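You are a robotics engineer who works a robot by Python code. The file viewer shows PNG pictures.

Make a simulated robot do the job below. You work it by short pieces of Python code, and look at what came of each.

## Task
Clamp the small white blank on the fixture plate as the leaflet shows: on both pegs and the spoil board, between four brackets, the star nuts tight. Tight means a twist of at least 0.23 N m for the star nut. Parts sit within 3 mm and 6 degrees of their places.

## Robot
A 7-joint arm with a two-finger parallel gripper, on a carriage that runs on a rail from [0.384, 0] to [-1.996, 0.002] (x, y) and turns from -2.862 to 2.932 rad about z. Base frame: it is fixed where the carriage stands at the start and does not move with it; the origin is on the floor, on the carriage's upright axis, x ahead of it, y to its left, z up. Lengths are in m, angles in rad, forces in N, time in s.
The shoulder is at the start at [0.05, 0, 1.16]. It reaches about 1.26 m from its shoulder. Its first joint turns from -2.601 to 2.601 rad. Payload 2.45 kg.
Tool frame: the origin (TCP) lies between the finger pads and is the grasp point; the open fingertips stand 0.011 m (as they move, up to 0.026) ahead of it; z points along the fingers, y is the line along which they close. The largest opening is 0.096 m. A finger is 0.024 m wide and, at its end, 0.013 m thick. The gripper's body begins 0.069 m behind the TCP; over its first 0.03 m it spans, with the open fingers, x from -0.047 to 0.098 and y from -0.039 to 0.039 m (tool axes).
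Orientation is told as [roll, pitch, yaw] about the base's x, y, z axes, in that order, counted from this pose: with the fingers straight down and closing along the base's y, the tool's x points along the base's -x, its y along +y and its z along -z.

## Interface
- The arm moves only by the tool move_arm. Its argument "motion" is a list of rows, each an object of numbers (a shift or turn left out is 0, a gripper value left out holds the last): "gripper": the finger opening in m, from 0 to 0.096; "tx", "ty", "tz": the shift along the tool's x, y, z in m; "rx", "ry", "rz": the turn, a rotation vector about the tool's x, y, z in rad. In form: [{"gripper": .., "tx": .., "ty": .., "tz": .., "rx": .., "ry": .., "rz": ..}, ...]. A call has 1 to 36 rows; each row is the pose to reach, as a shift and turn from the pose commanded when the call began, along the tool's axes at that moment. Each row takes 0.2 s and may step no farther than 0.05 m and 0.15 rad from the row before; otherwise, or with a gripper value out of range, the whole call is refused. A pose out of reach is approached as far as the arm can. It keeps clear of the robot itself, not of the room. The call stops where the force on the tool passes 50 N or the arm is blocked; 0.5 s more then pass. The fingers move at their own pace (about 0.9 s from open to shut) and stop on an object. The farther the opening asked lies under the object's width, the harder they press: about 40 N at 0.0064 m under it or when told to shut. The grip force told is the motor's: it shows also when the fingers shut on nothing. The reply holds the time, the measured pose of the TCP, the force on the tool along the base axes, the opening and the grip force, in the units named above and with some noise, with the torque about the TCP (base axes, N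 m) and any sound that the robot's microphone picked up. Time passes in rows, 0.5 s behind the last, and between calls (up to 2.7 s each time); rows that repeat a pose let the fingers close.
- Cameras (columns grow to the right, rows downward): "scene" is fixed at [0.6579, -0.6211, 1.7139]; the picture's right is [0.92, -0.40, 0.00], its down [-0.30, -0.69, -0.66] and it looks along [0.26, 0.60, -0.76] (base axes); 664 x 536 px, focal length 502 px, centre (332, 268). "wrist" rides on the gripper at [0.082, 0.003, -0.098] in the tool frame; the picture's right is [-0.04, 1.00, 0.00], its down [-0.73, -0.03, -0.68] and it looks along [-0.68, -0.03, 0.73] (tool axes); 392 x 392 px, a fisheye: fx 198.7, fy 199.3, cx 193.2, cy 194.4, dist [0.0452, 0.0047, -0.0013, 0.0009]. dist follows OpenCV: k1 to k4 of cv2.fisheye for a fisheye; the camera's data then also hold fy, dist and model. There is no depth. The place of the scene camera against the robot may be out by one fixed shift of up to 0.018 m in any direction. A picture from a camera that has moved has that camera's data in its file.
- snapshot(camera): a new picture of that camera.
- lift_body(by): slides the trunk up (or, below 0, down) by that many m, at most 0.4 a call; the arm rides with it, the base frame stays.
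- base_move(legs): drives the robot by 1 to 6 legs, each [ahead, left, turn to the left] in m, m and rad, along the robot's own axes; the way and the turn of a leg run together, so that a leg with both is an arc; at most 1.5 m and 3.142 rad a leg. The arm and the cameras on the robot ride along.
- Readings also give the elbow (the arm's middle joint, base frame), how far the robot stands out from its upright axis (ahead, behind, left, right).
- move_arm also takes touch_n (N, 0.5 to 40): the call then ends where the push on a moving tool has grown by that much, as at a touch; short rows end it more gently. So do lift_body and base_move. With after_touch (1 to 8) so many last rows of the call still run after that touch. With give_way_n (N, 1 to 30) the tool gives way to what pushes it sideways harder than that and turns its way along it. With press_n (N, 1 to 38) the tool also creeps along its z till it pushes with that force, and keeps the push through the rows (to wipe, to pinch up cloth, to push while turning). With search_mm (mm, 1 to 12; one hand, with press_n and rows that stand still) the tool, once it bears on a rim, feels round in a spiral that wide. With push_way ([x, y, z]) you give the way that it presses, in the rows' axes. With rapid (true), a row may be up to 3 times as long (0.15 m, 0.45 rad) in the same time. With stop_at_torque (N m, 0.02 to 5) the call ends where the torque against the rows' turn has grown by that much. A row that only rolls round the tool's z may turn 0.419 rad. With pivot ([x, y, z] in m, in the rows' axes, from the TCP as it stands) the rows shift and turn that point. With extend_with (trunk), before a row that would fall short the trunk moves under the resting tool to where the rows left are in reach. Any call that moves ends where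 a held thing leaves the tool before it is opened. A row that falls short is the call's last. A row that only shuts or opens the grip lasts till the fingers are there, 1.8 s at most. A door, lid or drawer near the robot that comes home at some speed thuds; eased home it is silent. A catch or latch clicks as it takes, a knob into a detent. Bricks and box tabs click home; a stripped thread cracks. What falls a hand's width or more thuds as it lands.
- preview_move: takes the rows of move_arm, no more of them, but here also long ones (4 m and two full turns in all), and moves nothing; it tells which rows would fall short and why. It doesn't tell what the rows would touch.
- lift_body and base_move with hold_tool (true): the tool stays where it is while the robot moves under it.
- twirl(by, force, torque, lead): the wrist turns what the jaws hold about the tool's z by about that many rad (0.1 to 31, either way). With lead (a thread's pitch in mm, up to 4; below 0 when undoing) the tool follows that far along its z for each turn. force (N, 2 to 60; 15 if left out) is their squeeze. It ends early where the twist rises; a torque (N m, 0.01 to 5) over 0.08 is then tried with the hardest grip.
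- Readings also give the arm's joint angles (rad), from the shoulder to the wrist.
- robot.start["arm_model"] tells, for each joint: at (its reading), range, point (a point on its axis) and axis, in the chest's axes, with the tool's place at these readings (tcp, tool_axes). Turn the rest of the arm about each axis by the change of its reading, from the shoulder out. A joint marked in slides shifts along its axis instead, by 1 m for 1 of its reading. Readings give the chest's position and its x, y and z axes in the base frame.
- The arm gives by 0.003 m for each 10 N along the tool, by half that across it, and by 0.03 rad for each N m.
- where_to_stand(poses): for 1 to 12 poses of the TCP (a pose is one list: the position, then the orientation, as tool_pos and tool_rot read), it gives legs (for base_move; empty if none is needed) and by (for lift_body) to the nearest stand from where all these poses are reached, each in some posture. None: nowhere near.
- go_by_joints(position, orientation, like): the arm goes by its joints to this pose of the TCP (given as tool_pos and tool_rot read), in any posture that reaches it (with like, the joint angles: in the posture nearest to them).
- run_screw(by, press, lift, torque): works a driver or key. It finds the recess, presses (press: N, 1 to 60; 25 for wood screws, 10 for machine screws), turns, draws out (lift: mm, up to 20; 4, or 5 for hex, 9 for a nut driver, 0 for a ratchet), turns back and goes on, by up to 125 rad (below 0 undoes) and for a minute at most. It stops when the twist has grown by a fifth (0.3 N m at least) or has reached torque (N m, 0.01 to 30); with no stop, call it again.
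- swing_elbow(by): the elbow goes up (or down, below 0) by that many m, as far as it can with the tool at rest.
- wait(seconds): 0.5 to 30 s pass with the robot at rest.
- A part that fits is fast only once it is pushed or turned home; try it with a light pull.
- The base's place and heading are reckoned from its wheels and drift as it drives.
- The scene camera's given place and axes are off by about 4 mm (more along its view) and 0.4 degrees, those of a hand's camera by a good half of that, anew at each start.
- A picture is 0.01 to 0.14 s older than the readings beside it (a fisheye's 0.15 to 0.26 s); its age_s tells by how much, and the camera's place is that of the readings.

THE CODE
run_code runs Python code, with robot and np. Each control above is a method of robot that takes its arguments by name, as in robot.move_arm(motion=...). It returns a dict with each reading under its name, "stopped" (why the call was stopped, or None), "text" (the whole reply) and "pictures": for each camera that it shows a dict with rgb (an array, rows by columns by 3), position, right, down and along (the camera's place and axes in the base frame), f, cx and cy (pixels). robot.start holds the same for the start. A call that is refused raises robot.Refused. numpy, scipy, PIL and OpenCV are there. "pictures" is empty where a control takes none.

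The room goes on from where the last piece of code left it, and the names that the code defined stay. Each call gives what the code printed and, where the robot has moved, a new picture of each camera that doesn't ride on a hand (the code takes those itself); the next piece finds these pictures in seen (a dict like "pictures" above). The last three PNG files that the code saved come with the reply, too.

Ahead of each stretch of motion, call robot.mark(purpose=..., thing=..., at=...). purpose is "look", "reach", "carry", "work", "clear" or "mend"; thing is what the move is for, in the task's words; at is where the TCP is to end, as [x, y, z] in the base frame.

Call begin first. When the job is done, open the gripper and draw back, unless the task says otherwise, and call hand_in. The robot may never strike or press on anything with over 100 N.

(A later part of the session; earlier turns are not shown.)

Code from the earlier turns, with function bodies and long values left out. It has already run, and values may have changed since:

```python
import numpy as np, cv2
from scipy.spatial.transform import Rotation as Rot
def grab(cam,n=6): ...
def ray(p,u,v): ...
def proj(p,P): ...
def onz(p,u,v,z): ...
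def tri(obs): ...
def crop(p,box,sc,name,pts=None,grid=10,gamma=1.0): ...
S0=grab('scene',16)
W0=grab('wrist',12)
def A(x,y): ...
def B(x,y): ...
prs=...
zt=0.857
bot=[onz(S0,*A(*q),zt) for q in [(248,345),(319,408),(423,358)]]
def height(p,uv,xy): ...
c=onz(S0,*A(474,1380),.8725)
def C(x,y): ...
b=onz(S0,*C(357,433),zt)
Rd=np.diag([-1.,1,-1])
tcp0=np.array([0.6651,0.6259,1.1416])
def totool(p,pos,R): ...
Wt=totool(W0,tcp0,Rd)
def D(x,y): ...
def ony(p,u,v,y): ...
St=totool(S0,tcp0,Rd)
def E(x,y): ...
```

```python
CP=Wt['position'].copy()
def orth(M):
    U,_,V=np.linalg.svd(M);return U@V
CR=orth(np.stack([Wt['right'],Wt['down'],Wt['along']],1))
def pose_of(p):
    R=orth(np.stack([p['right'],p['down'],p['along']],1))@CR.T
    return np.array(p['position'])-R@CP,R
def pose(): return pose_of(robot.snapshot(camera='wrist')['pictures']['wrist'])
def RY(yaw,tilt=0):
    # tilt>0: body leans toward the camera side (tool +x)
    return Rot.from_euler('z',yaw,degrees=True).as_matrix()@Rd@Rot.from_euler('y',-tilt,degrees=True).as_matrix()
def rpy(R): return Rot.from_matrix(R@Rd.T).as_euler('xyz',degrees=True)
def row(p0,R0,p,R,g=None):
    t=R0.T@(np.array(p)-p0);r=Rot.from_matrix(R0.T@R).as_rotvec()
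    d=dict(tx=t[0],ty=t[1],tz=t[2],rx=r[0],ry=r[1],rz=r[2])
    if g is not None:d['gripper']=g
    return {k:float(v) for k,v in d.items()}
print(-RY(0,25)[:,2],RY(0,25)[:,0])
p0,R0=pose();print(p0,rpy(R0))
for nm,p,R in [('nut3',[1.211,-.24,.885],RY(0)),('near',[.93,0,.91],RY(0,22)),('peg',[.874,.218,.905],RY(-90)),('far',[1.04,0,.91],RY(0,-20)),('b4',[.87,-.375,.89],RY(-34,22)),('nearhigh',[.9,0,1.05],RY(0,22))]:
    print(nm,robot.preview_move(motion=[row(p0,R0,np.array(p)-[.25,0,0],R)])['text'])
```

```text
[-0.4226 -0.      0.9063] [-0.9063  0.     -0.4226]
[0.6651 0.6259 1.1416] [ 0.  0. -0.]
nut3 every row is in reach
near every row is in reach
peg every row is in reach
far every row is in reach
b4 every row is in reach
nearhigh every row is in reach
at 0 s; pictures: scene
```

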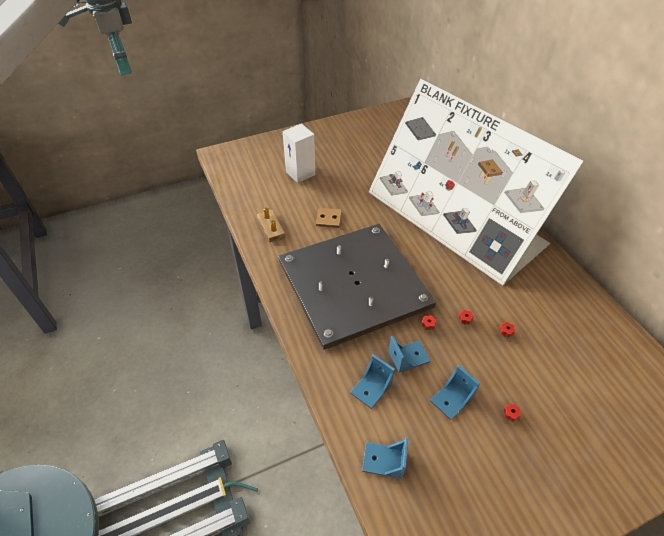

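```python
from scipy.spatial.transform import Slerp
LOG=[];VIEWS={'W0':W0}
def path(wps,g=None,v=0.04,w=0.14,blend=0.04,start=None,g0=None,gspan=(0,1),hold=0,vend=None,rollfast=False):
    p0,R0=start if start is not None else pose()
    P=[p0]+[np.array(a,float) for a,_ in wps];Rs=[R0]
    for _,b in wps: Rs.append(Rs[-1] if b is None else b)
    n=len(P)-1
    sl=Slerp(np.arange(n+1),Rot.from_matrix(np.array(Rs)))
    u=np.linspace(0,n,400*n+1)
    X=np.stack([np.interp(u,np.arange(n+1),[q[i] for q in P]) for i in range(3)],1);U=u.copy()
    for k in range(1,n):
        l0=np.linalg.norm(P[k]-P[k-1]);l1=np.linalg.norm(P[k+1]-P[k]);b=min(blend,.45*l0,.45*l1)
        if b<1e-4: continue
        a0=b/l0;a1=b/l1;m=(u>k-a0)&(u<k+a1)
        t=np.interp(u[m],[k-a0,k,k+a1],[0,.5,1])[:,None]
        X[m]=(1-t)**2*(P[k]+(P[k-1]-P[k])*a0)+2*t*(1-t)*P[k]+t**2*(P[k]+(P[k+1]-P[k])*a1)
        U[m]=((1-t)**2*(k-a0)+2*t*(1-t)*k+t**2*(k+a1))[:,0]
    Q=sl(U)
    ds=np.maximum(np.linalg.norm(np.diff(X,axis=0),axis=1)/v,(Q[:-1].inv()*Q[1:]).magnitude()/w)+1e-9
    s=np.r_[0,np.cumsum(ds)];L=s[-1]
    N=1
    while True:
        i=np.arange(N);sp=np.minimum(1,np.minimum((i+1)/2.5,(N-i)/3.))
        if sp.sum()>=L:break
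        N+=1
    sk=np.cumsum(sp)*L/sp.sum();rows=[]
    for j,q in enumerate(sk):
        x=np.array([np.interp(q,s,X[:,i]) for i in range(3)]);R=sl(min(n,np.interp(q,s,U))).as_matrix()
        gg=None
        if g is not None and (j+1)/N>=gspan[0]: gg=g
        rows.append(row(p0,R0,x,R,gg))
    rows+= [dict(rows[-1]) for _ in range(hold)]
    return rows
def rep(r):
    LOG.append(r);p,R=pose()
    keys=('clock','contact_force','moment','width','gripper_force')
    extra=[l for l in r['text'].split('\n') if not l.startswith(('clock','tool_','contact_force','moment','width','gripper_force','elbow','robot x','stands out','chest','trunk'))]
    print('pos',p.round(4),'rpy',rpy(R).round(2),{k:r.get(k) for k in keys},'stop:',r['stopped'],extra)
    return r
def go(wps,g=None,opts={},**kw):
    rows=path(wps,g,**kw)
    assert len(rows)<=36,len(rows)
    return rep(robot.move_arm(motion=rows,**opts))
def look(name,n=5,sc=3,box=(0,0,392,300),fn='w.png'):
    p=grab('wrist',n);VIEWS[name]=p;crop(p,box,sc,fn,grid=20);return p
robot.mark(purpose='reach',thing='first peg',at=[0.874,0.267,0.906])
r=rep(robot.base_move(legs=[[0.25,0,0]]));print(r['robot x, y, heading'])
W1=look('W1',fn='w1.png')
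go([([0.874,0.285,0.985],RY(-90))],g=0.034)
W2=look('W2')
```

```text
pos [0.9144 0.6242 1.1421] rpy [-0.08 -0.03 -0.07] {'clock': 2.1, 'contact_force': [-0.2, -0.1, -0.6], 'moment': [-0.01, 0.01, -0.02], 'width': 0.096, 'gripper_force': 0.0} stop: None ['joint angles: [-0.794, 1.792, 0.183, 0.257, 0.0, -1.792, 0.794]']
[0.2466, -0.0022, -0.0]
pos [0.8743 0.2859 0.9833] rpy [  0.     0.45 -89.93] {'clock': 5.4, 'contact_force': [0.9, -0.1, 0.0], 'moment': [0.02, -0.01, 0.0], 'width': 0.0336, 'gripper_force': 0.0} stop: None ['joint angles: [-0.461, 1.634, 0.058, 0.126, 0.005, -1.63, 2.028]', "joints allow a turn about the tool's z of: [0.873, -4.887]"]
at 5 s; pictures: scene, w1.png, w.png
```

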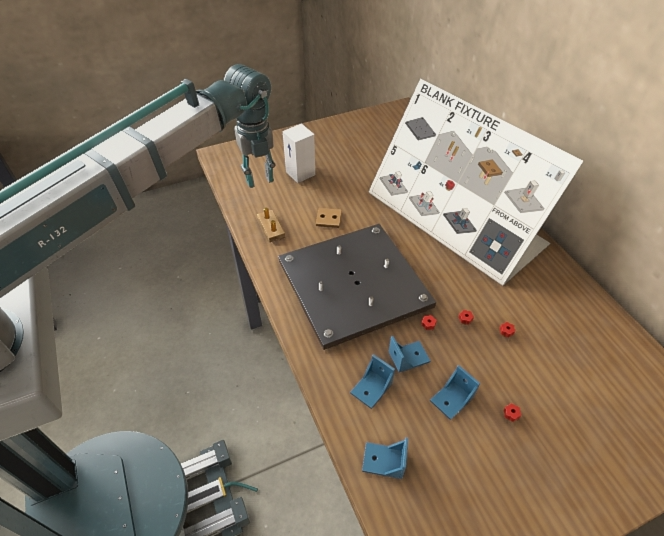

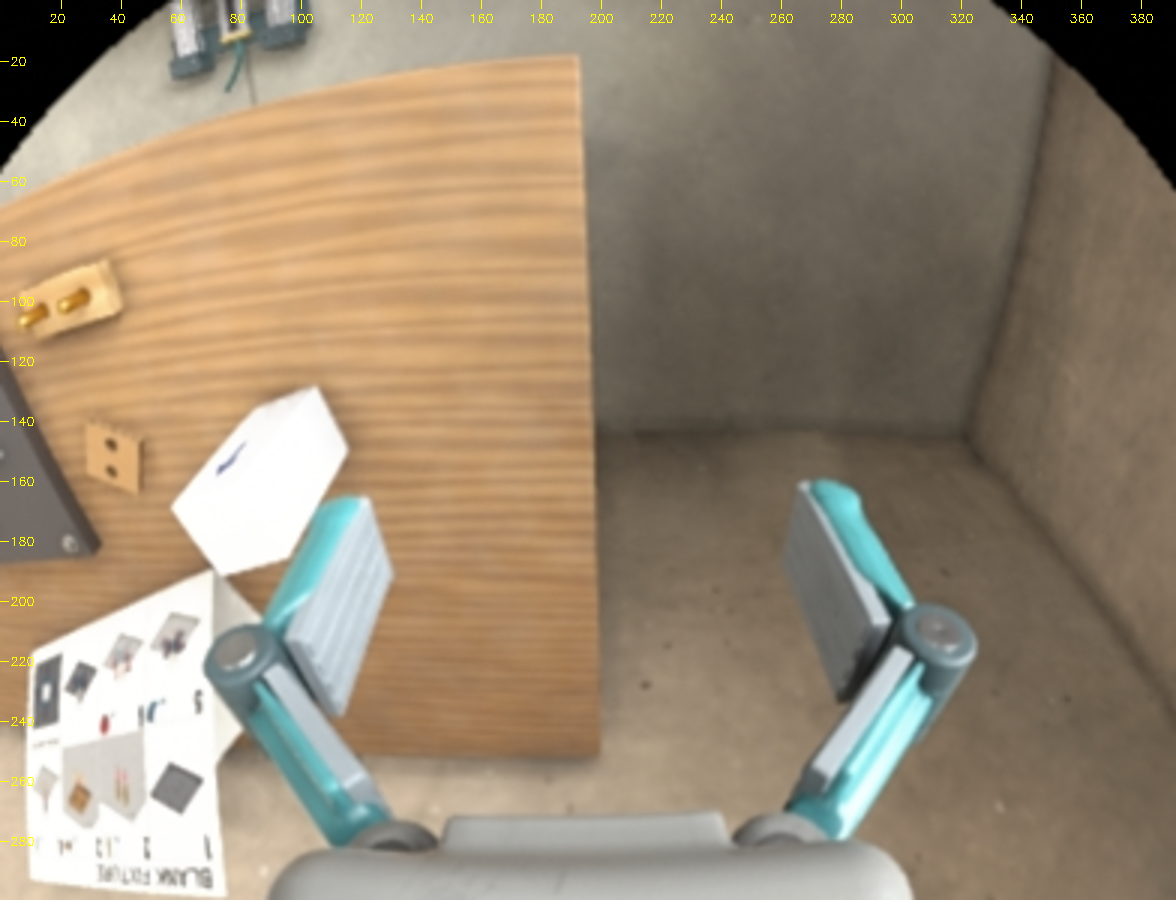

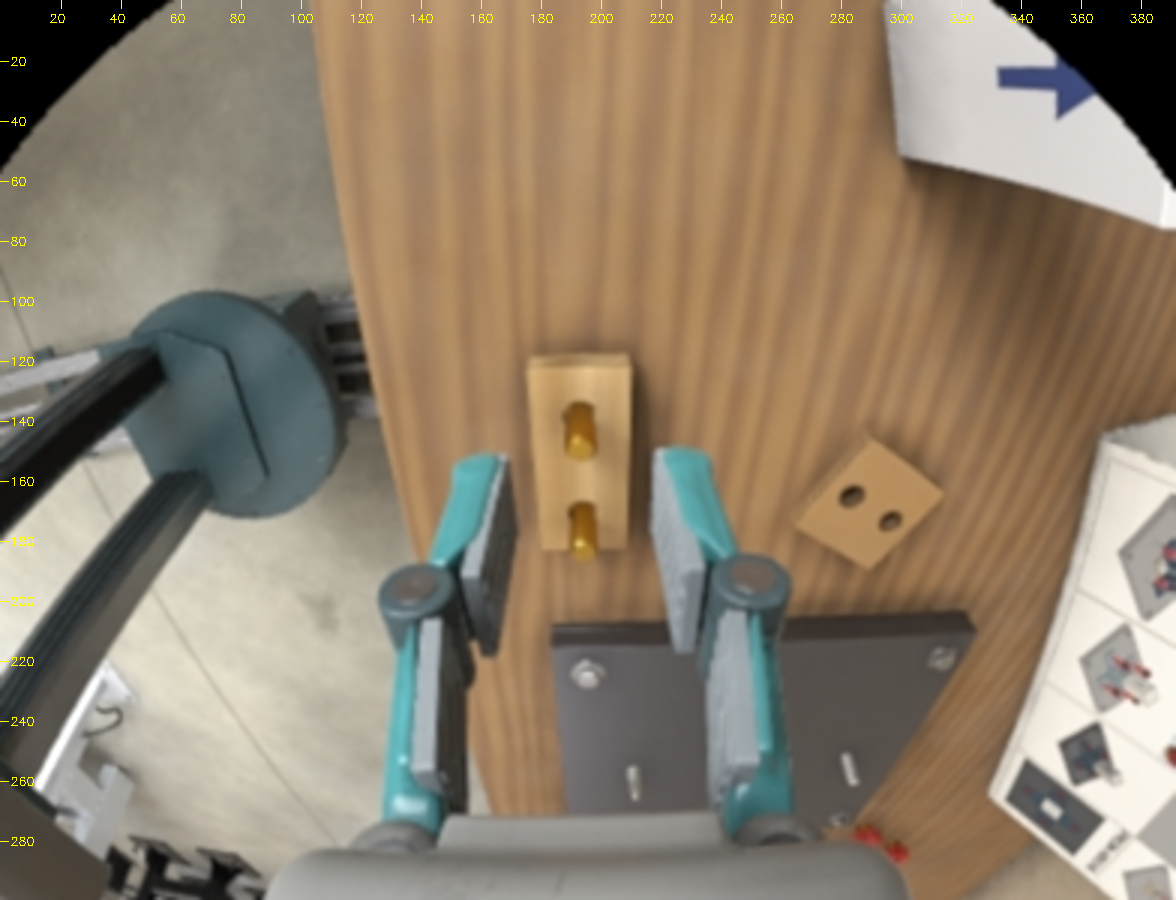

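```python
p,R=pose();print(p,rpy(R))
W2=look('W2',8,sc=8,box=(170,105,330,240))
crop(W1,(0,75,125,195),9,'a.png')
S1=grab('scene',6);crop(S1,(210,60,350,245),7,'b.png')
```

```text
[0.8743 0.2859 0.9833] [  0.0022   0.4523 -89.9263]
at 5 s; pictures: w.png, a.png, b.png
```

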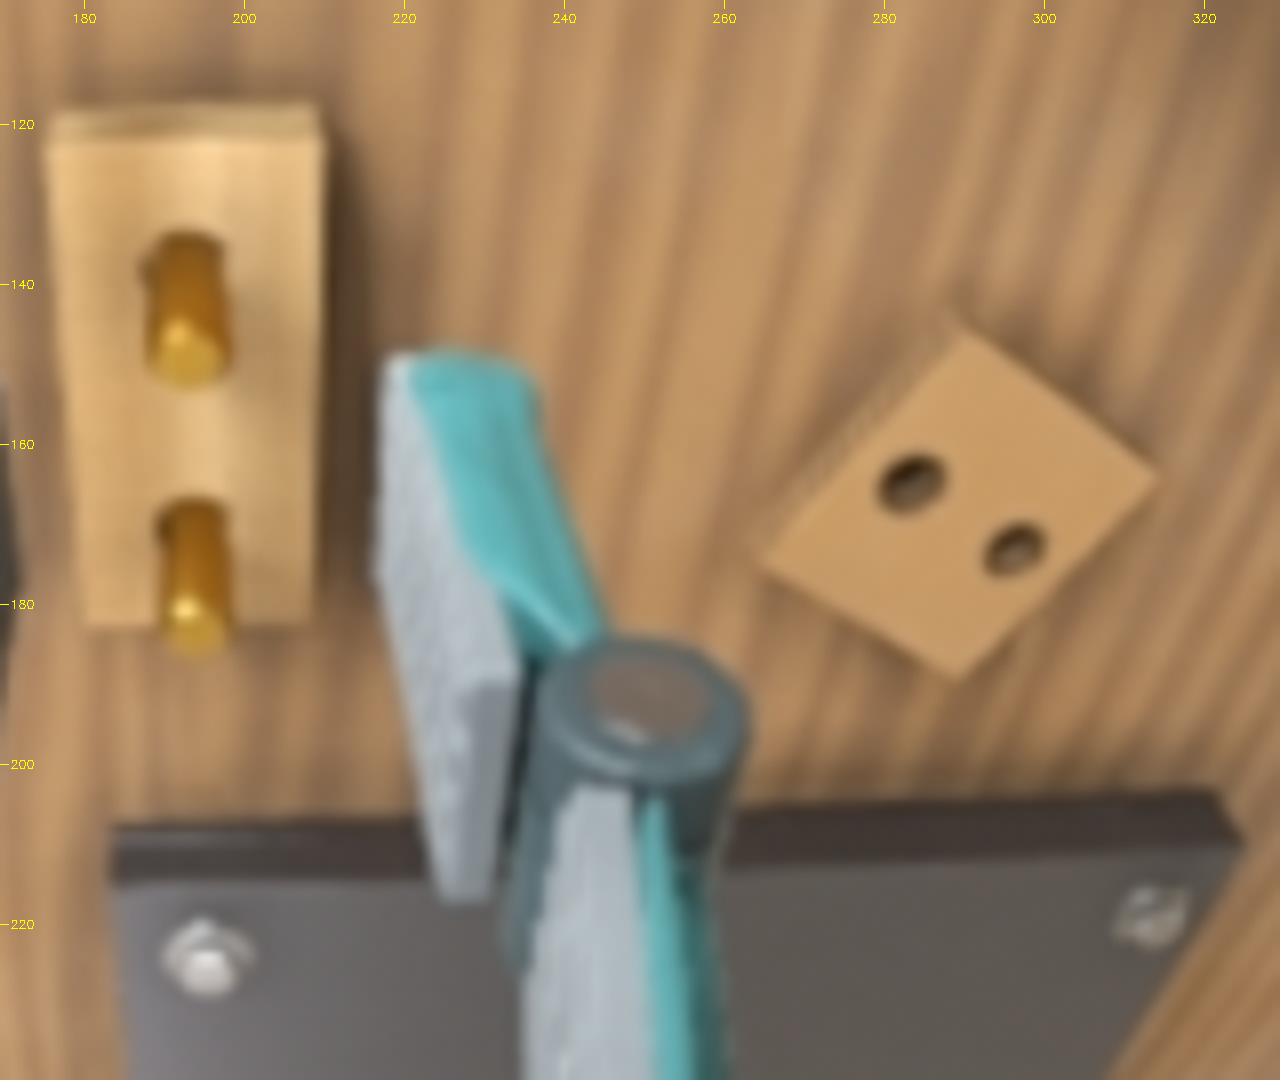

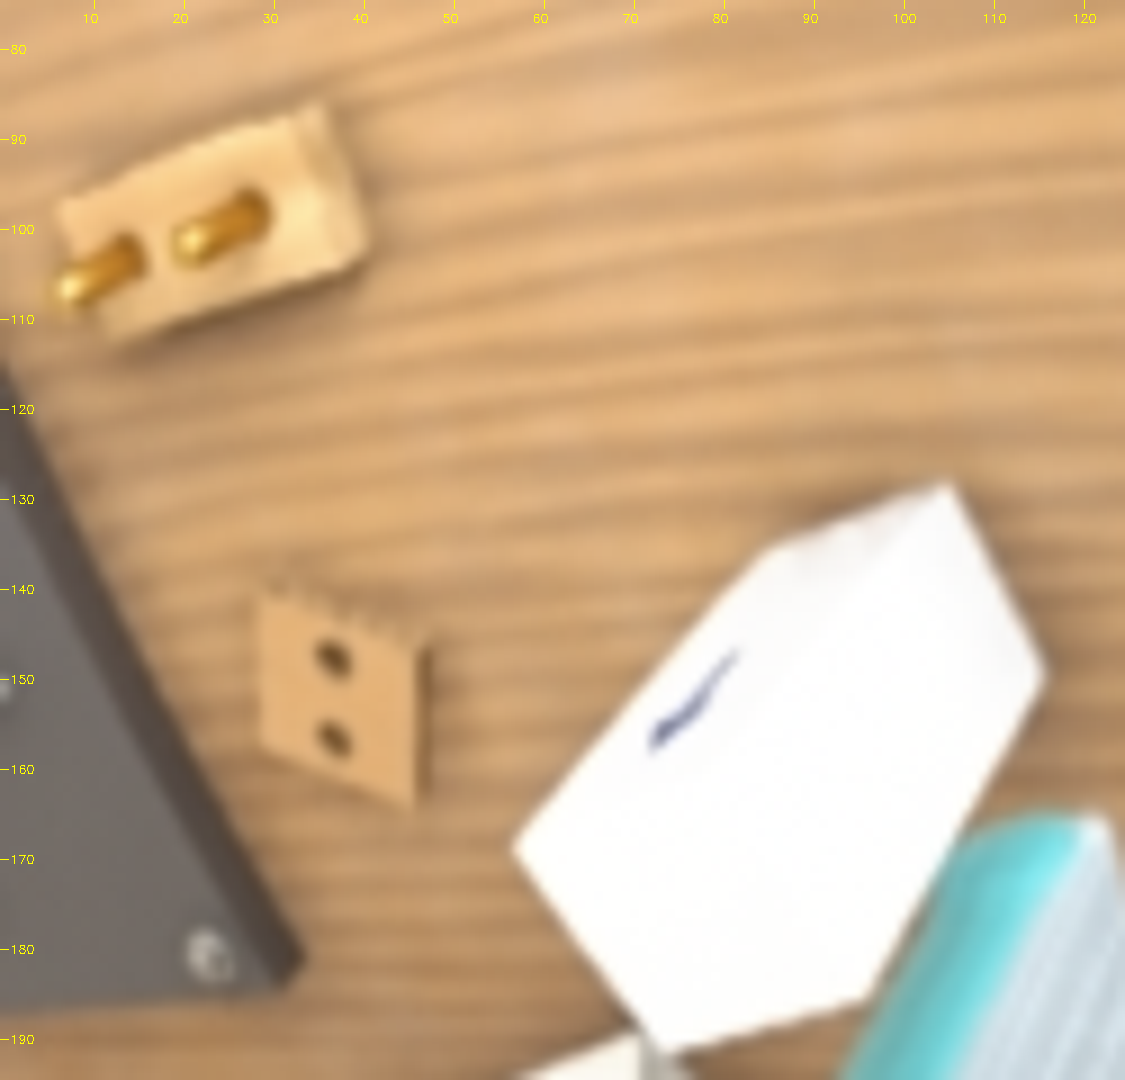

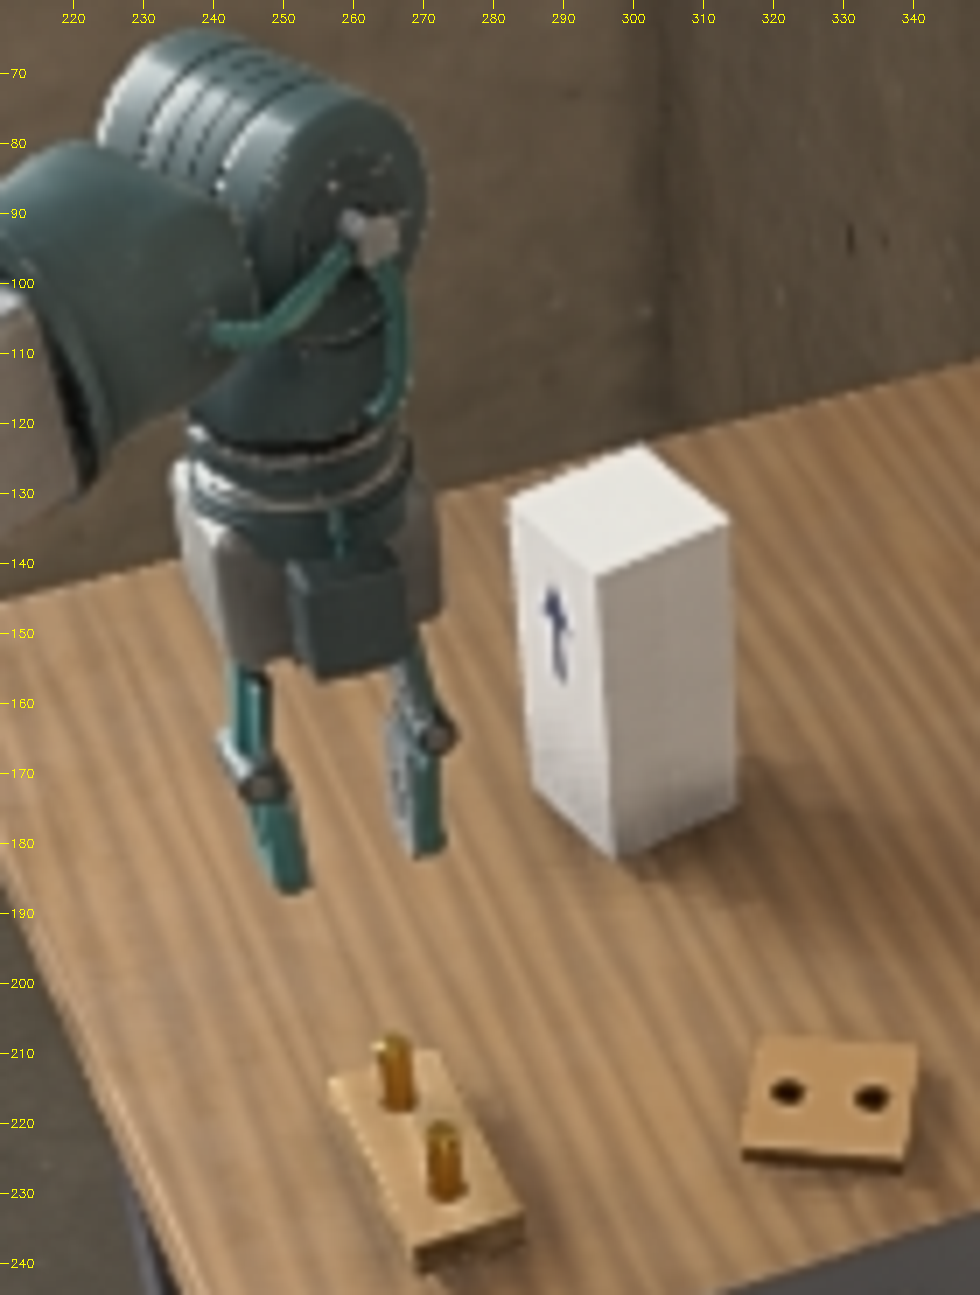

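```python
from scipy.optimize import least_squares
VIEWS['S']=S0
OBS=[]
def add(view,box,sc,d,sig=0.4):
    for k,(x,y) in d.items():
        OBS[:]=[o for o in OBS if not(o[0]==view and o[1]==k)]
        OBS.append((view,k,box[0]+x/sc-.5,box[1]+y/sc-.5,sig))
add('S',(245,115),6,dict(boltNL=(265,855),boltFL=(785,687),boltFR=(1071,1090),holeL=(638,948),holeR=(674,1007),peg1=(128,567),peg2=(170,641),studL=(565,789),studN=(454,1005),studF=(851,870),studR=(757,1098),nut1=(1105,1236),cFL=(806,652),cNL=(200,845),cFR=(1145,1122),cNR=(474,1380),bh1=(465,606),bh2=(538,611),bc1=(440,556),bc2=(578,564),bc3=(566,664),bc4=(426,654),hc1=(70,597),hc2=(163,570),hc3=(240,708),hc4=(146,738),kb1=(248,345),kb2=(319,408),kt2=(302,165),kt3=(415,118),kt4=(340,48)))
add('W2',(170,105),8,dict(peg1=(190,358),peg2=(197,629),hc1=(46,148),hc2=(327,137),hc3=(311,623),hc4=(86,630),bh1=(912,485),bh2=(1015,549),bc1=(966,332),bc2=(1162,480),bc3=(956,683),bc4=(760,565),cNL=(110,886),cFL=(1246,843),boltNL=(207,972),boltFL=(1154,922)))
add('W2',(0,0),3,dict(studN=(635,796),studF=(853,781),kb2=(900,157),kt2=(1165,229)),0.7)
add('W1',(0,75),9,dict(peg1=(187,244),peg2=(66,291),bh1=(333,659),bh2=(334,740),bc2=(413,808),bc3=(262,748),boltFL=(205,958),cFL=(281,991),kb1=(950,481),kb2=(768,547),kt2=(511,850),kt3=(665,1054),hc4=(54,207),hc3=(113,346)),0.5)
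add('W0',(0,120),6,dict(boltNL=(160,410),boltFL=(351,679),holeL=(156,552),holeR=(125,551),peg1=(372,422),peg2=(292,424),studL=(211,579),studN=(50,482),studF=(193,665),cFL=(390,693),kb1=(780,522),kt4=(785,820)),1.0)
CAL=np.zeros(12);LM={}
SYM=[(D(155,352),D(1094,322)),((420/3-.5,583/3-.5),(170+648/8-.5,105+697/8-.5))]
TOOLPTS=[]
def cal(p,c=None):
    c=CAL if c is None else c;q=dict(p)
    if p.get('model')=='fisheye':
        t,R=pose_of(p);q['position']=t+R@(CP+c[:3]);M=R@Rot.from_rotvec(c[3:6]).as_matrix()@CR
    else:
        q['position']=p['position']+c[6:9];M=Rot.from_rotvec(c[9:12]).as_matrix()@orth(np.stack([p['right'],p['down'],p['along']],1))
    q['right'],q['down'],q['along']=M.T;return q
def toolcam(c=None): return totool(cal(W0,c),tcp0,Rd)
def onx(p,u,v,x):
    d=ray(p,u,v);o=np.array(p['position']);return o+d*(x-o[0])/d[0]
def bundle(show=True):
    global CAL
    names=sorted({o[1] for o in OBS if sum(x[1]==o[1] for x in OBS)>1})
    X0=[tri([(cal(VIEWS[o[0]]),o[2],o[3]) for o in OBS if o[1]==k])[0] for k in names]
    ob=[o for o in OBS if o[1] in names];vs=sorted({o[0] for o in ob})
    by={v:([names.index(o[1]) for o in ob if o[0]==v],np.array([o[2:4] for o in ob if o[0]==v]),np.array([o[4] for o in ob if o[0]==v])) for v in vs}
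    def f(x):
        c=x[:12];X=x[12:].reshape(-1,3);r=[c[:3]/.002,c[3:6]/.004,c[6:9]/.01,c[9:]/.007]
        for v in vs:
            i,uv,s=by[v];r.append(((proj(cal(VIEWS[v],c),X[i])-uv)/s[:,None]).ravel())
        T=toolcam(c)
        for a,b in SYM:
            pa=onx(T,*a,.0135);pb=onx(T,*b,.0135);r.append([(pa[1]+pb[1])/.0003,(pa[2]-pb[2])/.0004])
        for uv,P,s in TOOLPTS: r.append((proj(T,P)[0]-uv)/s)
        return np.concatenate(r)
    s=least_squares(f,np.r_[CAL,np.ravel(X0)],x_scale=.001,loss='soft_l1',f_scale=1.5)
    CAL=s.x[:12];sd=np.sqrt(np.diag(np.linalg.inv(s.jac.T@s.jac)))
    print('cal',CAL*1000,'\nsd',sd[:12]*1000,'rms',np.sqrt(np.mean(s.fun**2)))
    for i,k in enumerate(names):
        LM[k]=s.x[12+3*i:15+3*i]
        if show is True or (show and k.startswith(show)): print(k,LM[k],(sd[12+3*i:15+3*i]*1000).round(1),'maxerr',max(np.abs(proj(cal(VIEWS[o[0]]),LM[k])[0]-o[2:4]).max() for o in ob if o[1]==k).round(1))
bundle()
T=toolcam()
for a,b in SYM: print(onx(T,*a,.0135),onx(T,*b,.0135))
for q in [(328,143),(365,246),(292,432),(236,337)]: print('L',ony(T,*D(*q),-.048))
for q in [(908,124),(883,225),(955,414),(1004,312)]: print('R',ony(T,*D(*q),.048))
St=totool(cal(S1),*pose())
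for q in [(310,588),(403,568),(318,682),(407,664)]: print('box',onx(St,210+q[0]/7-.5,60+q[1]/7-.5,-.047))
```

```text
cal [  3.8037  -1.3135  -0.003   -4.8007   0.6125  -0.412  -12.8927  -6.8014   0.5718   0.1572   1.2537 -11.5284] 
sd [1.2036 0.3324 1.9747 1.0971 2.8327 2.4397 5.5601 7.0092 6.1695 4.6935 5.0753 4.137 ] rms 0.5439400644434286
bc1 [1.0034 0.2499 0.8576] [1.  1.6 2.7] maxerr 0.1
bc2 [1.0536 0.2206 0.858 ] [1.2 1.7 2.6] maxerr 0.1
bc3 [1.0246 0.1698 0.8564] [1.1 1.9 2.6] maxerr 0.6
bc4 [0.9754 0.1997 0.8557] [0.9 1.7 2.6] maxerr 0.1
bh1 [1.0011 0.2181 0.857 ] [0.9 1.7 2.6] maxerr 0.2
bh2 [1.0272 0.2032 0.8565] [1.  1.8 2.6] maxerr 0.3
boltFL [1.0913 0.1075 0.8718] [1.3 2.2 2.6] maxerr 0.5
boltNL [0.8706 0.1089 0.872 ] [0.8 2.  2.5] maxerr 0.5
cFL [1.1116 0.1268 0.8663] [1.4 2.2 2.6] maxerr 0.6
cNL [0.8516 0.1297 0.8656] [0.7 1.9 2.6] maxerr 0.0
hc1 [0.8528 0.2846 0.8628] [0.5 1.2 2.7] maxerr 0.4
hc2 [0.8935 0.2846 0.8626] [0.5 1.2 2.7] maxerr 0.4
hc3 [0.8923 0.1947 0.8633] [0.7 1.6 2.6] maxerr 1.0
hc4 [0.8524 0.1946 0.8634] [0.7 1.6 2.6] maxerr 0.7
holeL [0.9809 0.0132 0.8664] [1.9 3.2 4. ] maxerr 0.2
holeR [ 0.9808 -0.0171  0.8657] [1.9 3.3 4.1] maxerr 0.2
kb1 [0.9836 0.427  0.8478] [1.2 1.4 2.8] maxerr 0.7
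kb2 [0.9959 0.3703 0.8491] [1.1 1.2 2.8] maxerr 0.8
kt2 [0.9956 0.3704 0.9789] [1.2 1.2 2.3] maxerr 0.4
kt3 [1.0518 0.3817 0.9782] [1.4 1.5 2.5] maxerr 0.1
kt4 [1.0413 0.4404 0.9797] [1.8 2.6 3. ] maxerr 0.7
peg1 [0.8727 0.2633 0.8893] [0.4 1.3 2.5] maxerr 0.8
peg2 [0.8724 0.2155 0.8895] [0.5 1.5 2.5] maxerr 1.1
studF [ 1.0596 -0.0026  0.8892] [1.6 2.7 2.8] maxerr 0.4
studL [0.9813 0.0788 0.8886] [1.7 3.1 3.8] maxerr 0.7
studN [ 0.9008 -0.0006  0.8888] [1.2 2.6 2.7] maxerr 0.5
[ 0.0135 -0.0635 -0.0346] [ 0.0135  0.0634 -0.0343]
[ 0.0135 -0.0309 -0.0171] [ 0.0135  0.0311 -0.0183]
L [ 0.0169 -0.048   0.008 ]
L [-0.0077 -0.048   0.0099]
L [-0.0031 -0.048  -0.0355]
L [ 0.0183 -0.048  -0.0362]
R [0.0162 0.048  0.0085]
R [-0.0065  0.048   0.0096]
R [-0.0052  0.048  -0.0341]
R [ 0.0173  0.048  -0.0351]
box [-0.047  -0.0151 -0.1152]
box [-0.047   0.0139 -0.1138]
box [-0.047  -0.0167 -0.0816]
box [-0.047   0.0117 -0.0796]
at 5 s; pictures: none, as the robot has not moved
```

```python
VSIG={'W0':(.004,.005),'W1':(.0015,.002)}
PADS=[[D(328,143),D(365,246),D(292,432),D(236,337)],[D(908,124),D(883,225),D(955,414),D(1004,312)]]
VOFF={}
def voff(p,o):
    q=dict(p);q['position']=p['position']+o[:3];M=Rot.from_rotvec(o[3:]).as_matrix()
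    for k in('right','down','along'):q[k]=M@p[k]
    return q
def V(name): return voff(cal(VIEWS[name]),VOFF.get(name,np.zeros(6)))
EXTRA=[]
def bundle(show=True):
    global CAL
    names=sorted({o[1] for o in OBS if sum(x[1]==o[1] for x in OBS)>1})
    X0=[tri([(cal(VIEWS[o[0]]),o[2],o[3]) for o in OBS if o[1]==k])[0] for k in names]
    ob=[o for o in OBS if o[1] in names];vs=sorted({o[0] for o in ob});nv=len(vs);n0=12+6*nv
    by={v:([names.index(o[1]) for o in ob if o[0]==v],np.array([o[2:4] for o in ob if o[0]==v]),np.array([o[4] for o in ob if o[0]==v])) for v in vs}
    light={v:{k:x for k,x in VIEWS[v].items() if k not in('rgb','rgbf')} for v in vs};cache={}
    def f(x):
        c=x[:12];X=x[n0:].reshape(-1,3);r=[c[:3]/.002,c[3:6]/.004,c[6:9]/.01,c[9:]/.007]
        for j,v in enumerate(vs):
            o=x[12+6*j:18+6*j];sg=VSIG.get(v,(.0002,.0005));r+=[o[:3]/sg[0],o[3:]/sg[1]]
            key=(v,c.tobytes(),o.tobytes())
            if key not in cache: cache[key]=voff(cal(light[v],c),o)
            i,uv,s=by[v];r.append(((proj(cache[key],X[i])-uv)/s[:,None]).ravel())
        key=c.tobytes()
        if key not in cache:
            T=toolcam(c);q=[]
            for a,b in SYM:
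                pa=onx(T,*a,.0135);pb=onx(T,*b,.0135);q+=[(pa[1]+pb[1])/.0003,(pa[2]-pb[2])/.0008]
            pp=np.array([[ony(T,*u,y) for u in side] for side,y in zip(PADS,(-.048,.048))])
            q+=[pp[:,:,0].mean()/.0007,(pp[:,:2,2].mean()-.0105)/.001]
            cache[key]=np.array(q)
        r.append(cache[key]);L=dict(zip(names,X))
        for e in EXTRA: r.append(np.atleast_1d(e(L)))
        return np.concatenate(r)
    s=least_squares(f,np.r_[CAL,np.zeros(6*nv),np.ravel(X0)],x_scale=.001,loss='soft_l1',f_scale=1.5,max_nfev=25)
    CAL=s.x[:12];sd=np.sqrt(np.diag(np.linalg.inv(s.jac.T@s.jac)))
    for j,v in enumerate(vs):VOFF[v]=s.x[12+6*j:18+6*j]
    print('cal',(CAL*1000).round(1),'\nsd',(sd[:12]*1000).round(1),'rms',np.sqrt(np.mean(s.fun**2)))
    for i,k in enumerate(names):
        LM[k]=s.x[n0+3*i:n0+3+3*i]
        if show is True or (show and k.startswith(show)): print(k,LM[k],(sd[n0+3*i:n0+3+3*i]*1000).round(1),'maxerr',max(np.abs(proj(V(o[0]),LM[k])[0]-o[2:4]).max() for o in ob if o[1]==k).round(1))
EXTRA.append(lambda L:np.array([L[k][2]-L['cNL'][2] for k in('cFL','holeL','holeR')])/.0003)
bundle(('peg','hole','hc','c','bh','kb'));print(VOFF)
```

```text
cal [ -0.8  -1.3   1.   -2.8   3.2  -0.6 -11.7  -7.5  -0.4  -0.9   4.  -13. ] 
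sd [1.1 0.4 0.9 2.2 3.1 2.8 5.9 8.  6.3 4.7 4.8 4.2] rms 0.4731592420654422
bh1 [1.0005 0.2144 0.8557] [1.1 1.8 2.1] maxerr 0.1
bh2 [1.0266 0.1995 0.8551] [1.3 1.9 2.1] maxerr 0.3
cFL [1.1107 0.1232 0.8647] [1.8 2.4 1.9] maxerr 0.5
cNL [0.8513 0.1265 0.8647] [0.9 2.3 1.9] maxerr 0.0
hc1 [0.8525 0.2808 0.8621] [0.6 1.4 2.2] maxerr 0.3
hc2 [0.8931 0.2807 0.8617] [0.6 1.5 2.2] maxerr 0.3
hc3 [0.8919 0.1912 0.8624] [0.8 1.9 2.1] maxerr 0.7
hc4 [0.852  0.1911 0.8625] [0.8 1.9 2.1] maxerr 0.4
holeL [0.9805 0.0104 0.8647] [1.5 3.1 2. ] maxerr 0.3
holeR [ 0.9801 -0.0203  0.8647] [1.6 3.2 2. ] maxerr 0.3
kb1 [0.9837 0.4237 0.8458] [1.4 1.5 2.4] maxerr 0.2
kb2 [0.9958 0.3665 0.8473] [1.3 1.4 2.3] maxerr 0.9
peg1 [0.8724 0.2596 0.8884] [0.6 1.6 2. ] maxerr 0.6
peg2 [0.872  0.212  0.8887] [0.6 1.8 1.9] maxerr 0.5
{'S': array([-0., -0., -0., -0.,  0., -0.]), 'W0': array([-0.0012, -0.0014,  0.0011,  0.0002,  0.0008, -0.0027]), 'W1': array([-0.0026, -0.0014,  0.    , -0.0002,  0.0015, -0.0042]), 'W2': array([ 0.    ,  0.    , -0.    , -0.    , -0.0001,  0.0002])}
at 5 s; pictures: none, as the robot has not moved
```

```python
robot.mark(purpose='reach',thing='first peg',at=[0.8724,0.260,0.900])
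go([([0.8724,0.260,0.922],RY(-90))],g=0.026,v=0.025)
W3=look('W3',6,sc=6,box=(150,100,360,280))
```

```text
pos [0.8717 0.2594 0.923 ] rpy [ -0.13  -0.1  -89.91] {'clock': 6.9, 'contact_force': [0.6, -0.2, 0.6], 'moment': [0.01, 0.0, 0.05], 'width': 0.026, 'gripper_force': 0.0} stop: None ['joint angles: [-0.426, 1.538, 0.052, 0.119, -0.002, -1.541, 1.995]', "joints allow a turn about the tool's z of: [0.873, -4.887]"]
at 7 s; pictures: scene, w.png
```

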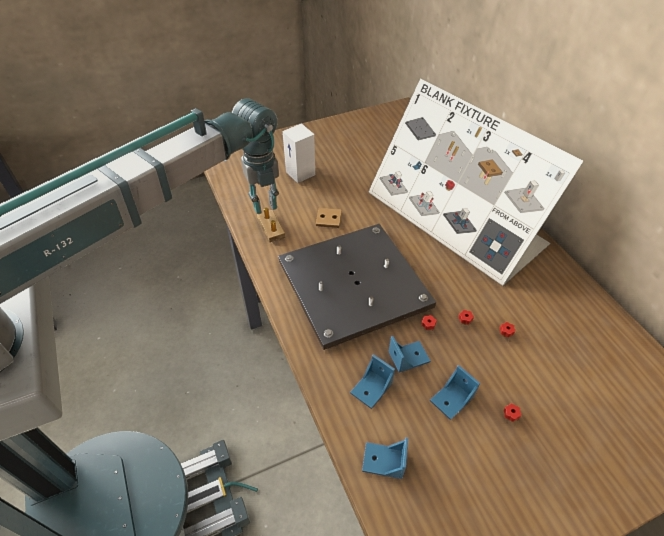

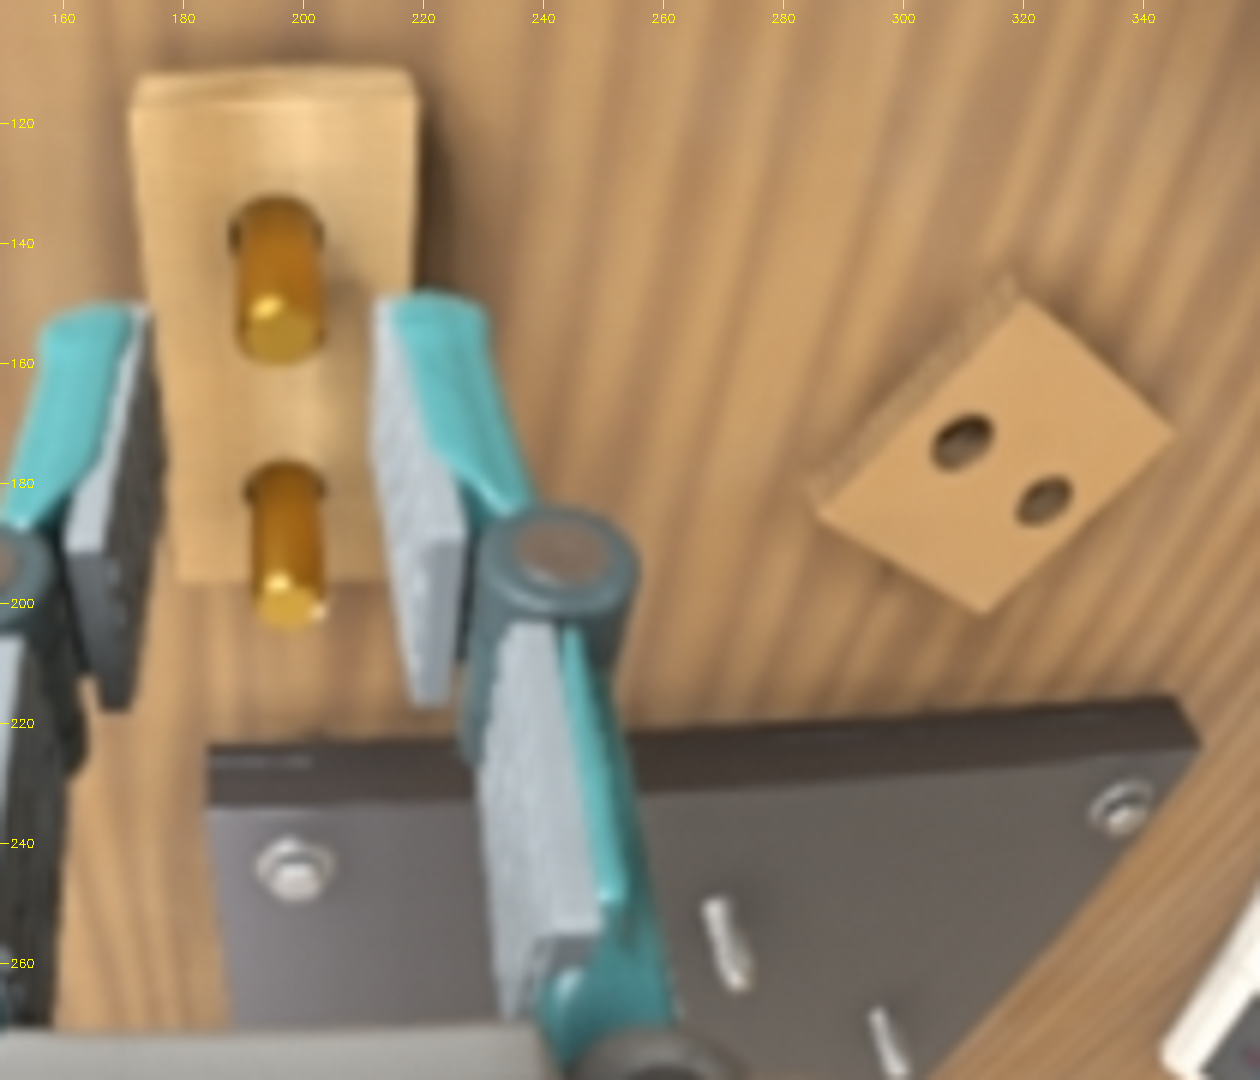

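```python
add('W3',(150,100),6,dict(peg1=(281,334),peg2=(289,607),hc1=(130,111),hc2=(420,101),hc4=(179,584),bh1=(963,442),bh2=(1044,501),bc1=(1021,297),bc2=(1179,434),bc3=(984,615),bc4=(816,516),cNL=(205,808),cFL=(1203,746),studL=(739,981),boltNL=(296,883),boltFL=(1123,820)),0.35)
bundle(('peg','hole','hc','c','bh','bc','kb'))
v=V('W3');
print('peg dia',np.linalg.norm(onz(v,150+236/6-.5,100+325/6-.5,.886)-onz(v,150+326/6-.5,100+325/6-.5,.886)))
print('holder hole',onz(v,150+276/6-.5,100+235/6-.5,LM['hc1'][2]),onz(v,150+285/6-.5,100+490/6-.5,LM['hc1'][2]))
print('holder bottom',height(v,(150+140/6-.5,100+75/6-.5),LM['hc1']),'plate bottom',height(v,(150+206/6-.5,100+744/6-.5),LM['cNL']))
T=toolcam()
for q,y in [((150,305),-.013),((168,470),-.013),((376,298),.013),((370,455),.013),((130,712),-.013),((415,706),.013),((102,551),-.013),((428,543),.013)]: print(ony(T,150+q[0]/6-.5,100+q[1]/6-.5,y))
print(onx(T,150+562/6-.5,100+550/6-.5,.0135))
for a,b in SYM: print(onx(T,*a,.0135),onx(T,*b,.0135))
```

```text
cal [ -1.6  -1.6   0.7  -4.3   9.   -2.   -6.7  -1.9  -2.6  -1.7   4.7 -10.1] 
sd [1.  0.4 0.9 2.  3.5 2.8 5.4 6.5 6.  4.5 4.6 3.9] rms 0.7088757876031114
bc1 [1.0029 0.2487 0.8557] [1.  1.4 1.7] maxerr 0.7
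bc2 [1.0534 0.2201 0.8567] [1.2 1.6 1.6] maxerr 0.6
bc3 [1.0249 0.1697 0.8552] [1.1 1.7 1.6] maxerr 0.7
bc4 [0.9752 0.1987 0.8546] [0.8 1.6 1.6] maxerr 0.3
bh1 [1.0009 0.2172 0.8559] [0.9 1.5 1.6] maxerr 0.4
bh2 [1.0269 0.2022 0.8555] [1.1 1.6 1.6] maxerr 0.3
cFL [1.1111 0.1268 0.8651] [1.5 1.9 1.5] maxerr 0.5
cNL [0.853  0.1291 0.8651] [0.7 1.9 1.5] maxerr 0.2
hc1 [0.8533 0.2822 0.863 ] [0.5 1.2 1.9] maxerr 0.3
hc2 [0.8932 0.2822 0.8626] [0.4 1.2 1.9] maxerr 0.5
hc3 [0.8927 0.1934 0.863 ] [0.7 1.6 1.7] maxerr 0.7
hc4 [0.853  0.1935 0.8629] [0.5 1.6 1.6] maxerr 0.5
holeL [0.9817 0.0139 0.8651] [1.4 2.5 1.5] maxerr 0.3
holeR [ 0.9814 -0.0167  0.8651] [1.5 2.6 1.5] maxerr 0.2
kb1 [0.9835 0.4252 0.8464] [1.3 1.5 2.1] maxerr 0.2
kb2 [0.9958 0.3682 0.8479] [1.1 1.3 2. ] maxerr 1.0
peg1 [0.873  0.2611 0.8893] [0.4 1.3 1.6] maxerr 0.7
peg2 [0.8729 0.2137 0.8898] [0.4 1.6 1.5] maxerr 0.5
peg dia 0.011690546964123373
holder hole [0.8727 0.2621 0.863 ] [0.8727 0.2147 0.863 ]
holder bottom [0.8533 0.2822 0.8477] plate bottom [0.8529 0.1291 0.8471]
[ 0.015  -0.013   0.0198]
[-0.0085 -0.013   0.02  ]
[0.0106 0.013  0.0274]
[-0.0156  0.013   0.0312]
[ 0.0008 -0.013  -0.0274]
[-0.0032  0.013  -0.0242]
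[ 0.02   -0.013  -0.0274]
[ 0.0172  0.013  -0.0245]
[ 0.0135  0.0252 -0.0217]
[ 0.0135 -0.0592 -0.0377] [ 0.0135  0.0592 -0.0372]
[ 0.0135 -0.0289 -0.0212] [ 0.0135  0.029  -0.0222]
at 7 s; pictures: none, as the robot has not moved
```

```python
def tip(w): return 0.026-(0.0556-np.sqrt(0.0556**2-(w/2-0.010)**2))
def grasp(wps,g=0.0,opts={},gopen=None,**kw):
    rows=path(wps,gopen,**kw);last=dict(rows[-1]);last['gripper']=g
    return rep(robot.move_arm(motion=rows+[dict(rows[-1]),last],**opts))
grasp([([0.873,0.2615,0.9005],RY(-90))],v=0.015)
W4=look('W4',6,sc=7,box=(140,100,270,240))
```

```text
pos [0.8734 0.2607 0.9001] rpy [  0.19  -0.23 -90.4 ] {'clock': 8.9, 'contact_force': [0.9, -0.1, 0.3], 'moment': [0.0, -0.01, 0.01], 'width': 0.012, 'gripper_force': 39.3} stop: None ['mean force: [0.13, -0.16, -0.18]', 'joint angles: [-0.429, 1.504, 0.054, 0.12, -0.005, -1.503, 2.004]', "joints allow a turn about the tool's z of: [0.873, -4.887]"]
at 9 s; pictures: scene, w.png
```

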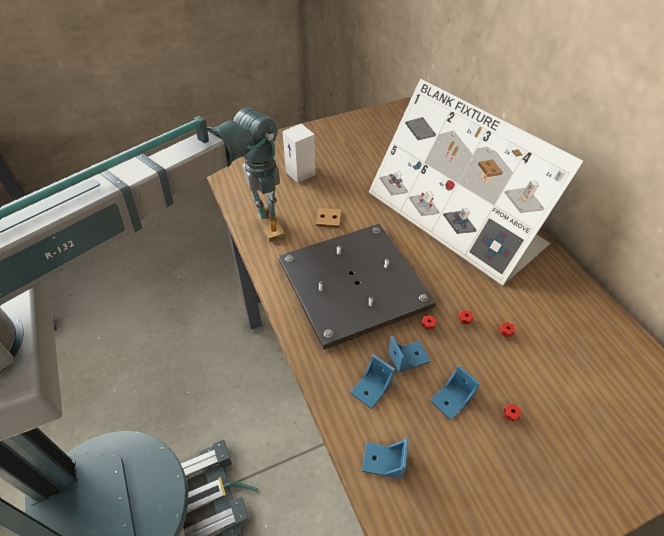

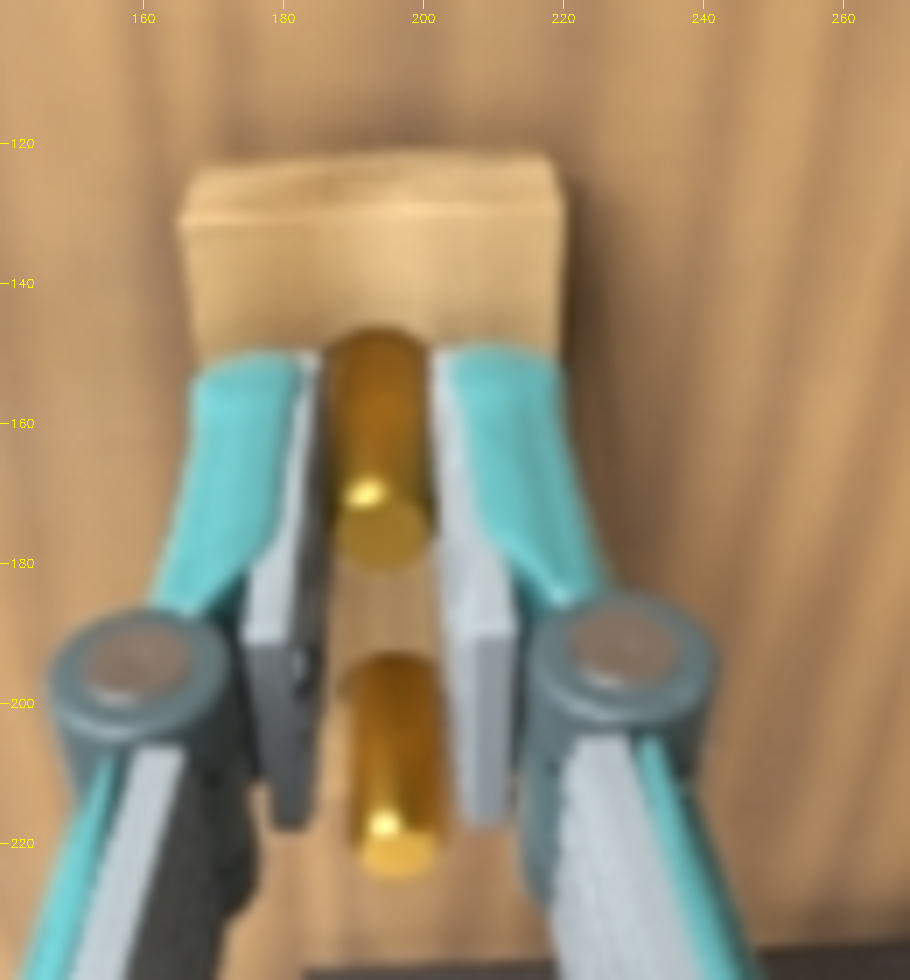

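```python
add('W4',(140,100),7,dict(peg1=(380,535),peg2=(399,853),hc1=(179,221),hc2=(565,207)),0.35)
SYM.append(((140+138/7-.5,100+665/7-.5),(140+625/7-.5,100+649/7-.5)))
robot.mark(purpose='carry',thing='first peg',at=[0.9815,-0.0167,0.901])
p,R=pose()
go([([p[0],p[1],0.965],None),([0.9815,-0.0172,0.965],RY(-90)),([0.9815,-0.0172,0.934],None)],blend=0.025,v=0.035)
W5=look('W5',6,sc=5,box=(60,20,330,270))
```

```text
pos [ 0.9818 -0.0171  0.9345] rpy [  0.03   0.01 -89.79] {'clock': 12.2, 'contact_force': [0.5, -0.8, -0.3], 'moment': [0.03, -0.01, 0.04], 'width': 0.012, 'gripper_force': 39.7} stop: None ['joint angles: [0.023, 1.559, 0.082, 0.141, -0.002, -1.557, 1.543]', "joints allow a turn about the tool's z of: [1.396, -4.538]"]
at 12 s; pictures: scene, w.png
```

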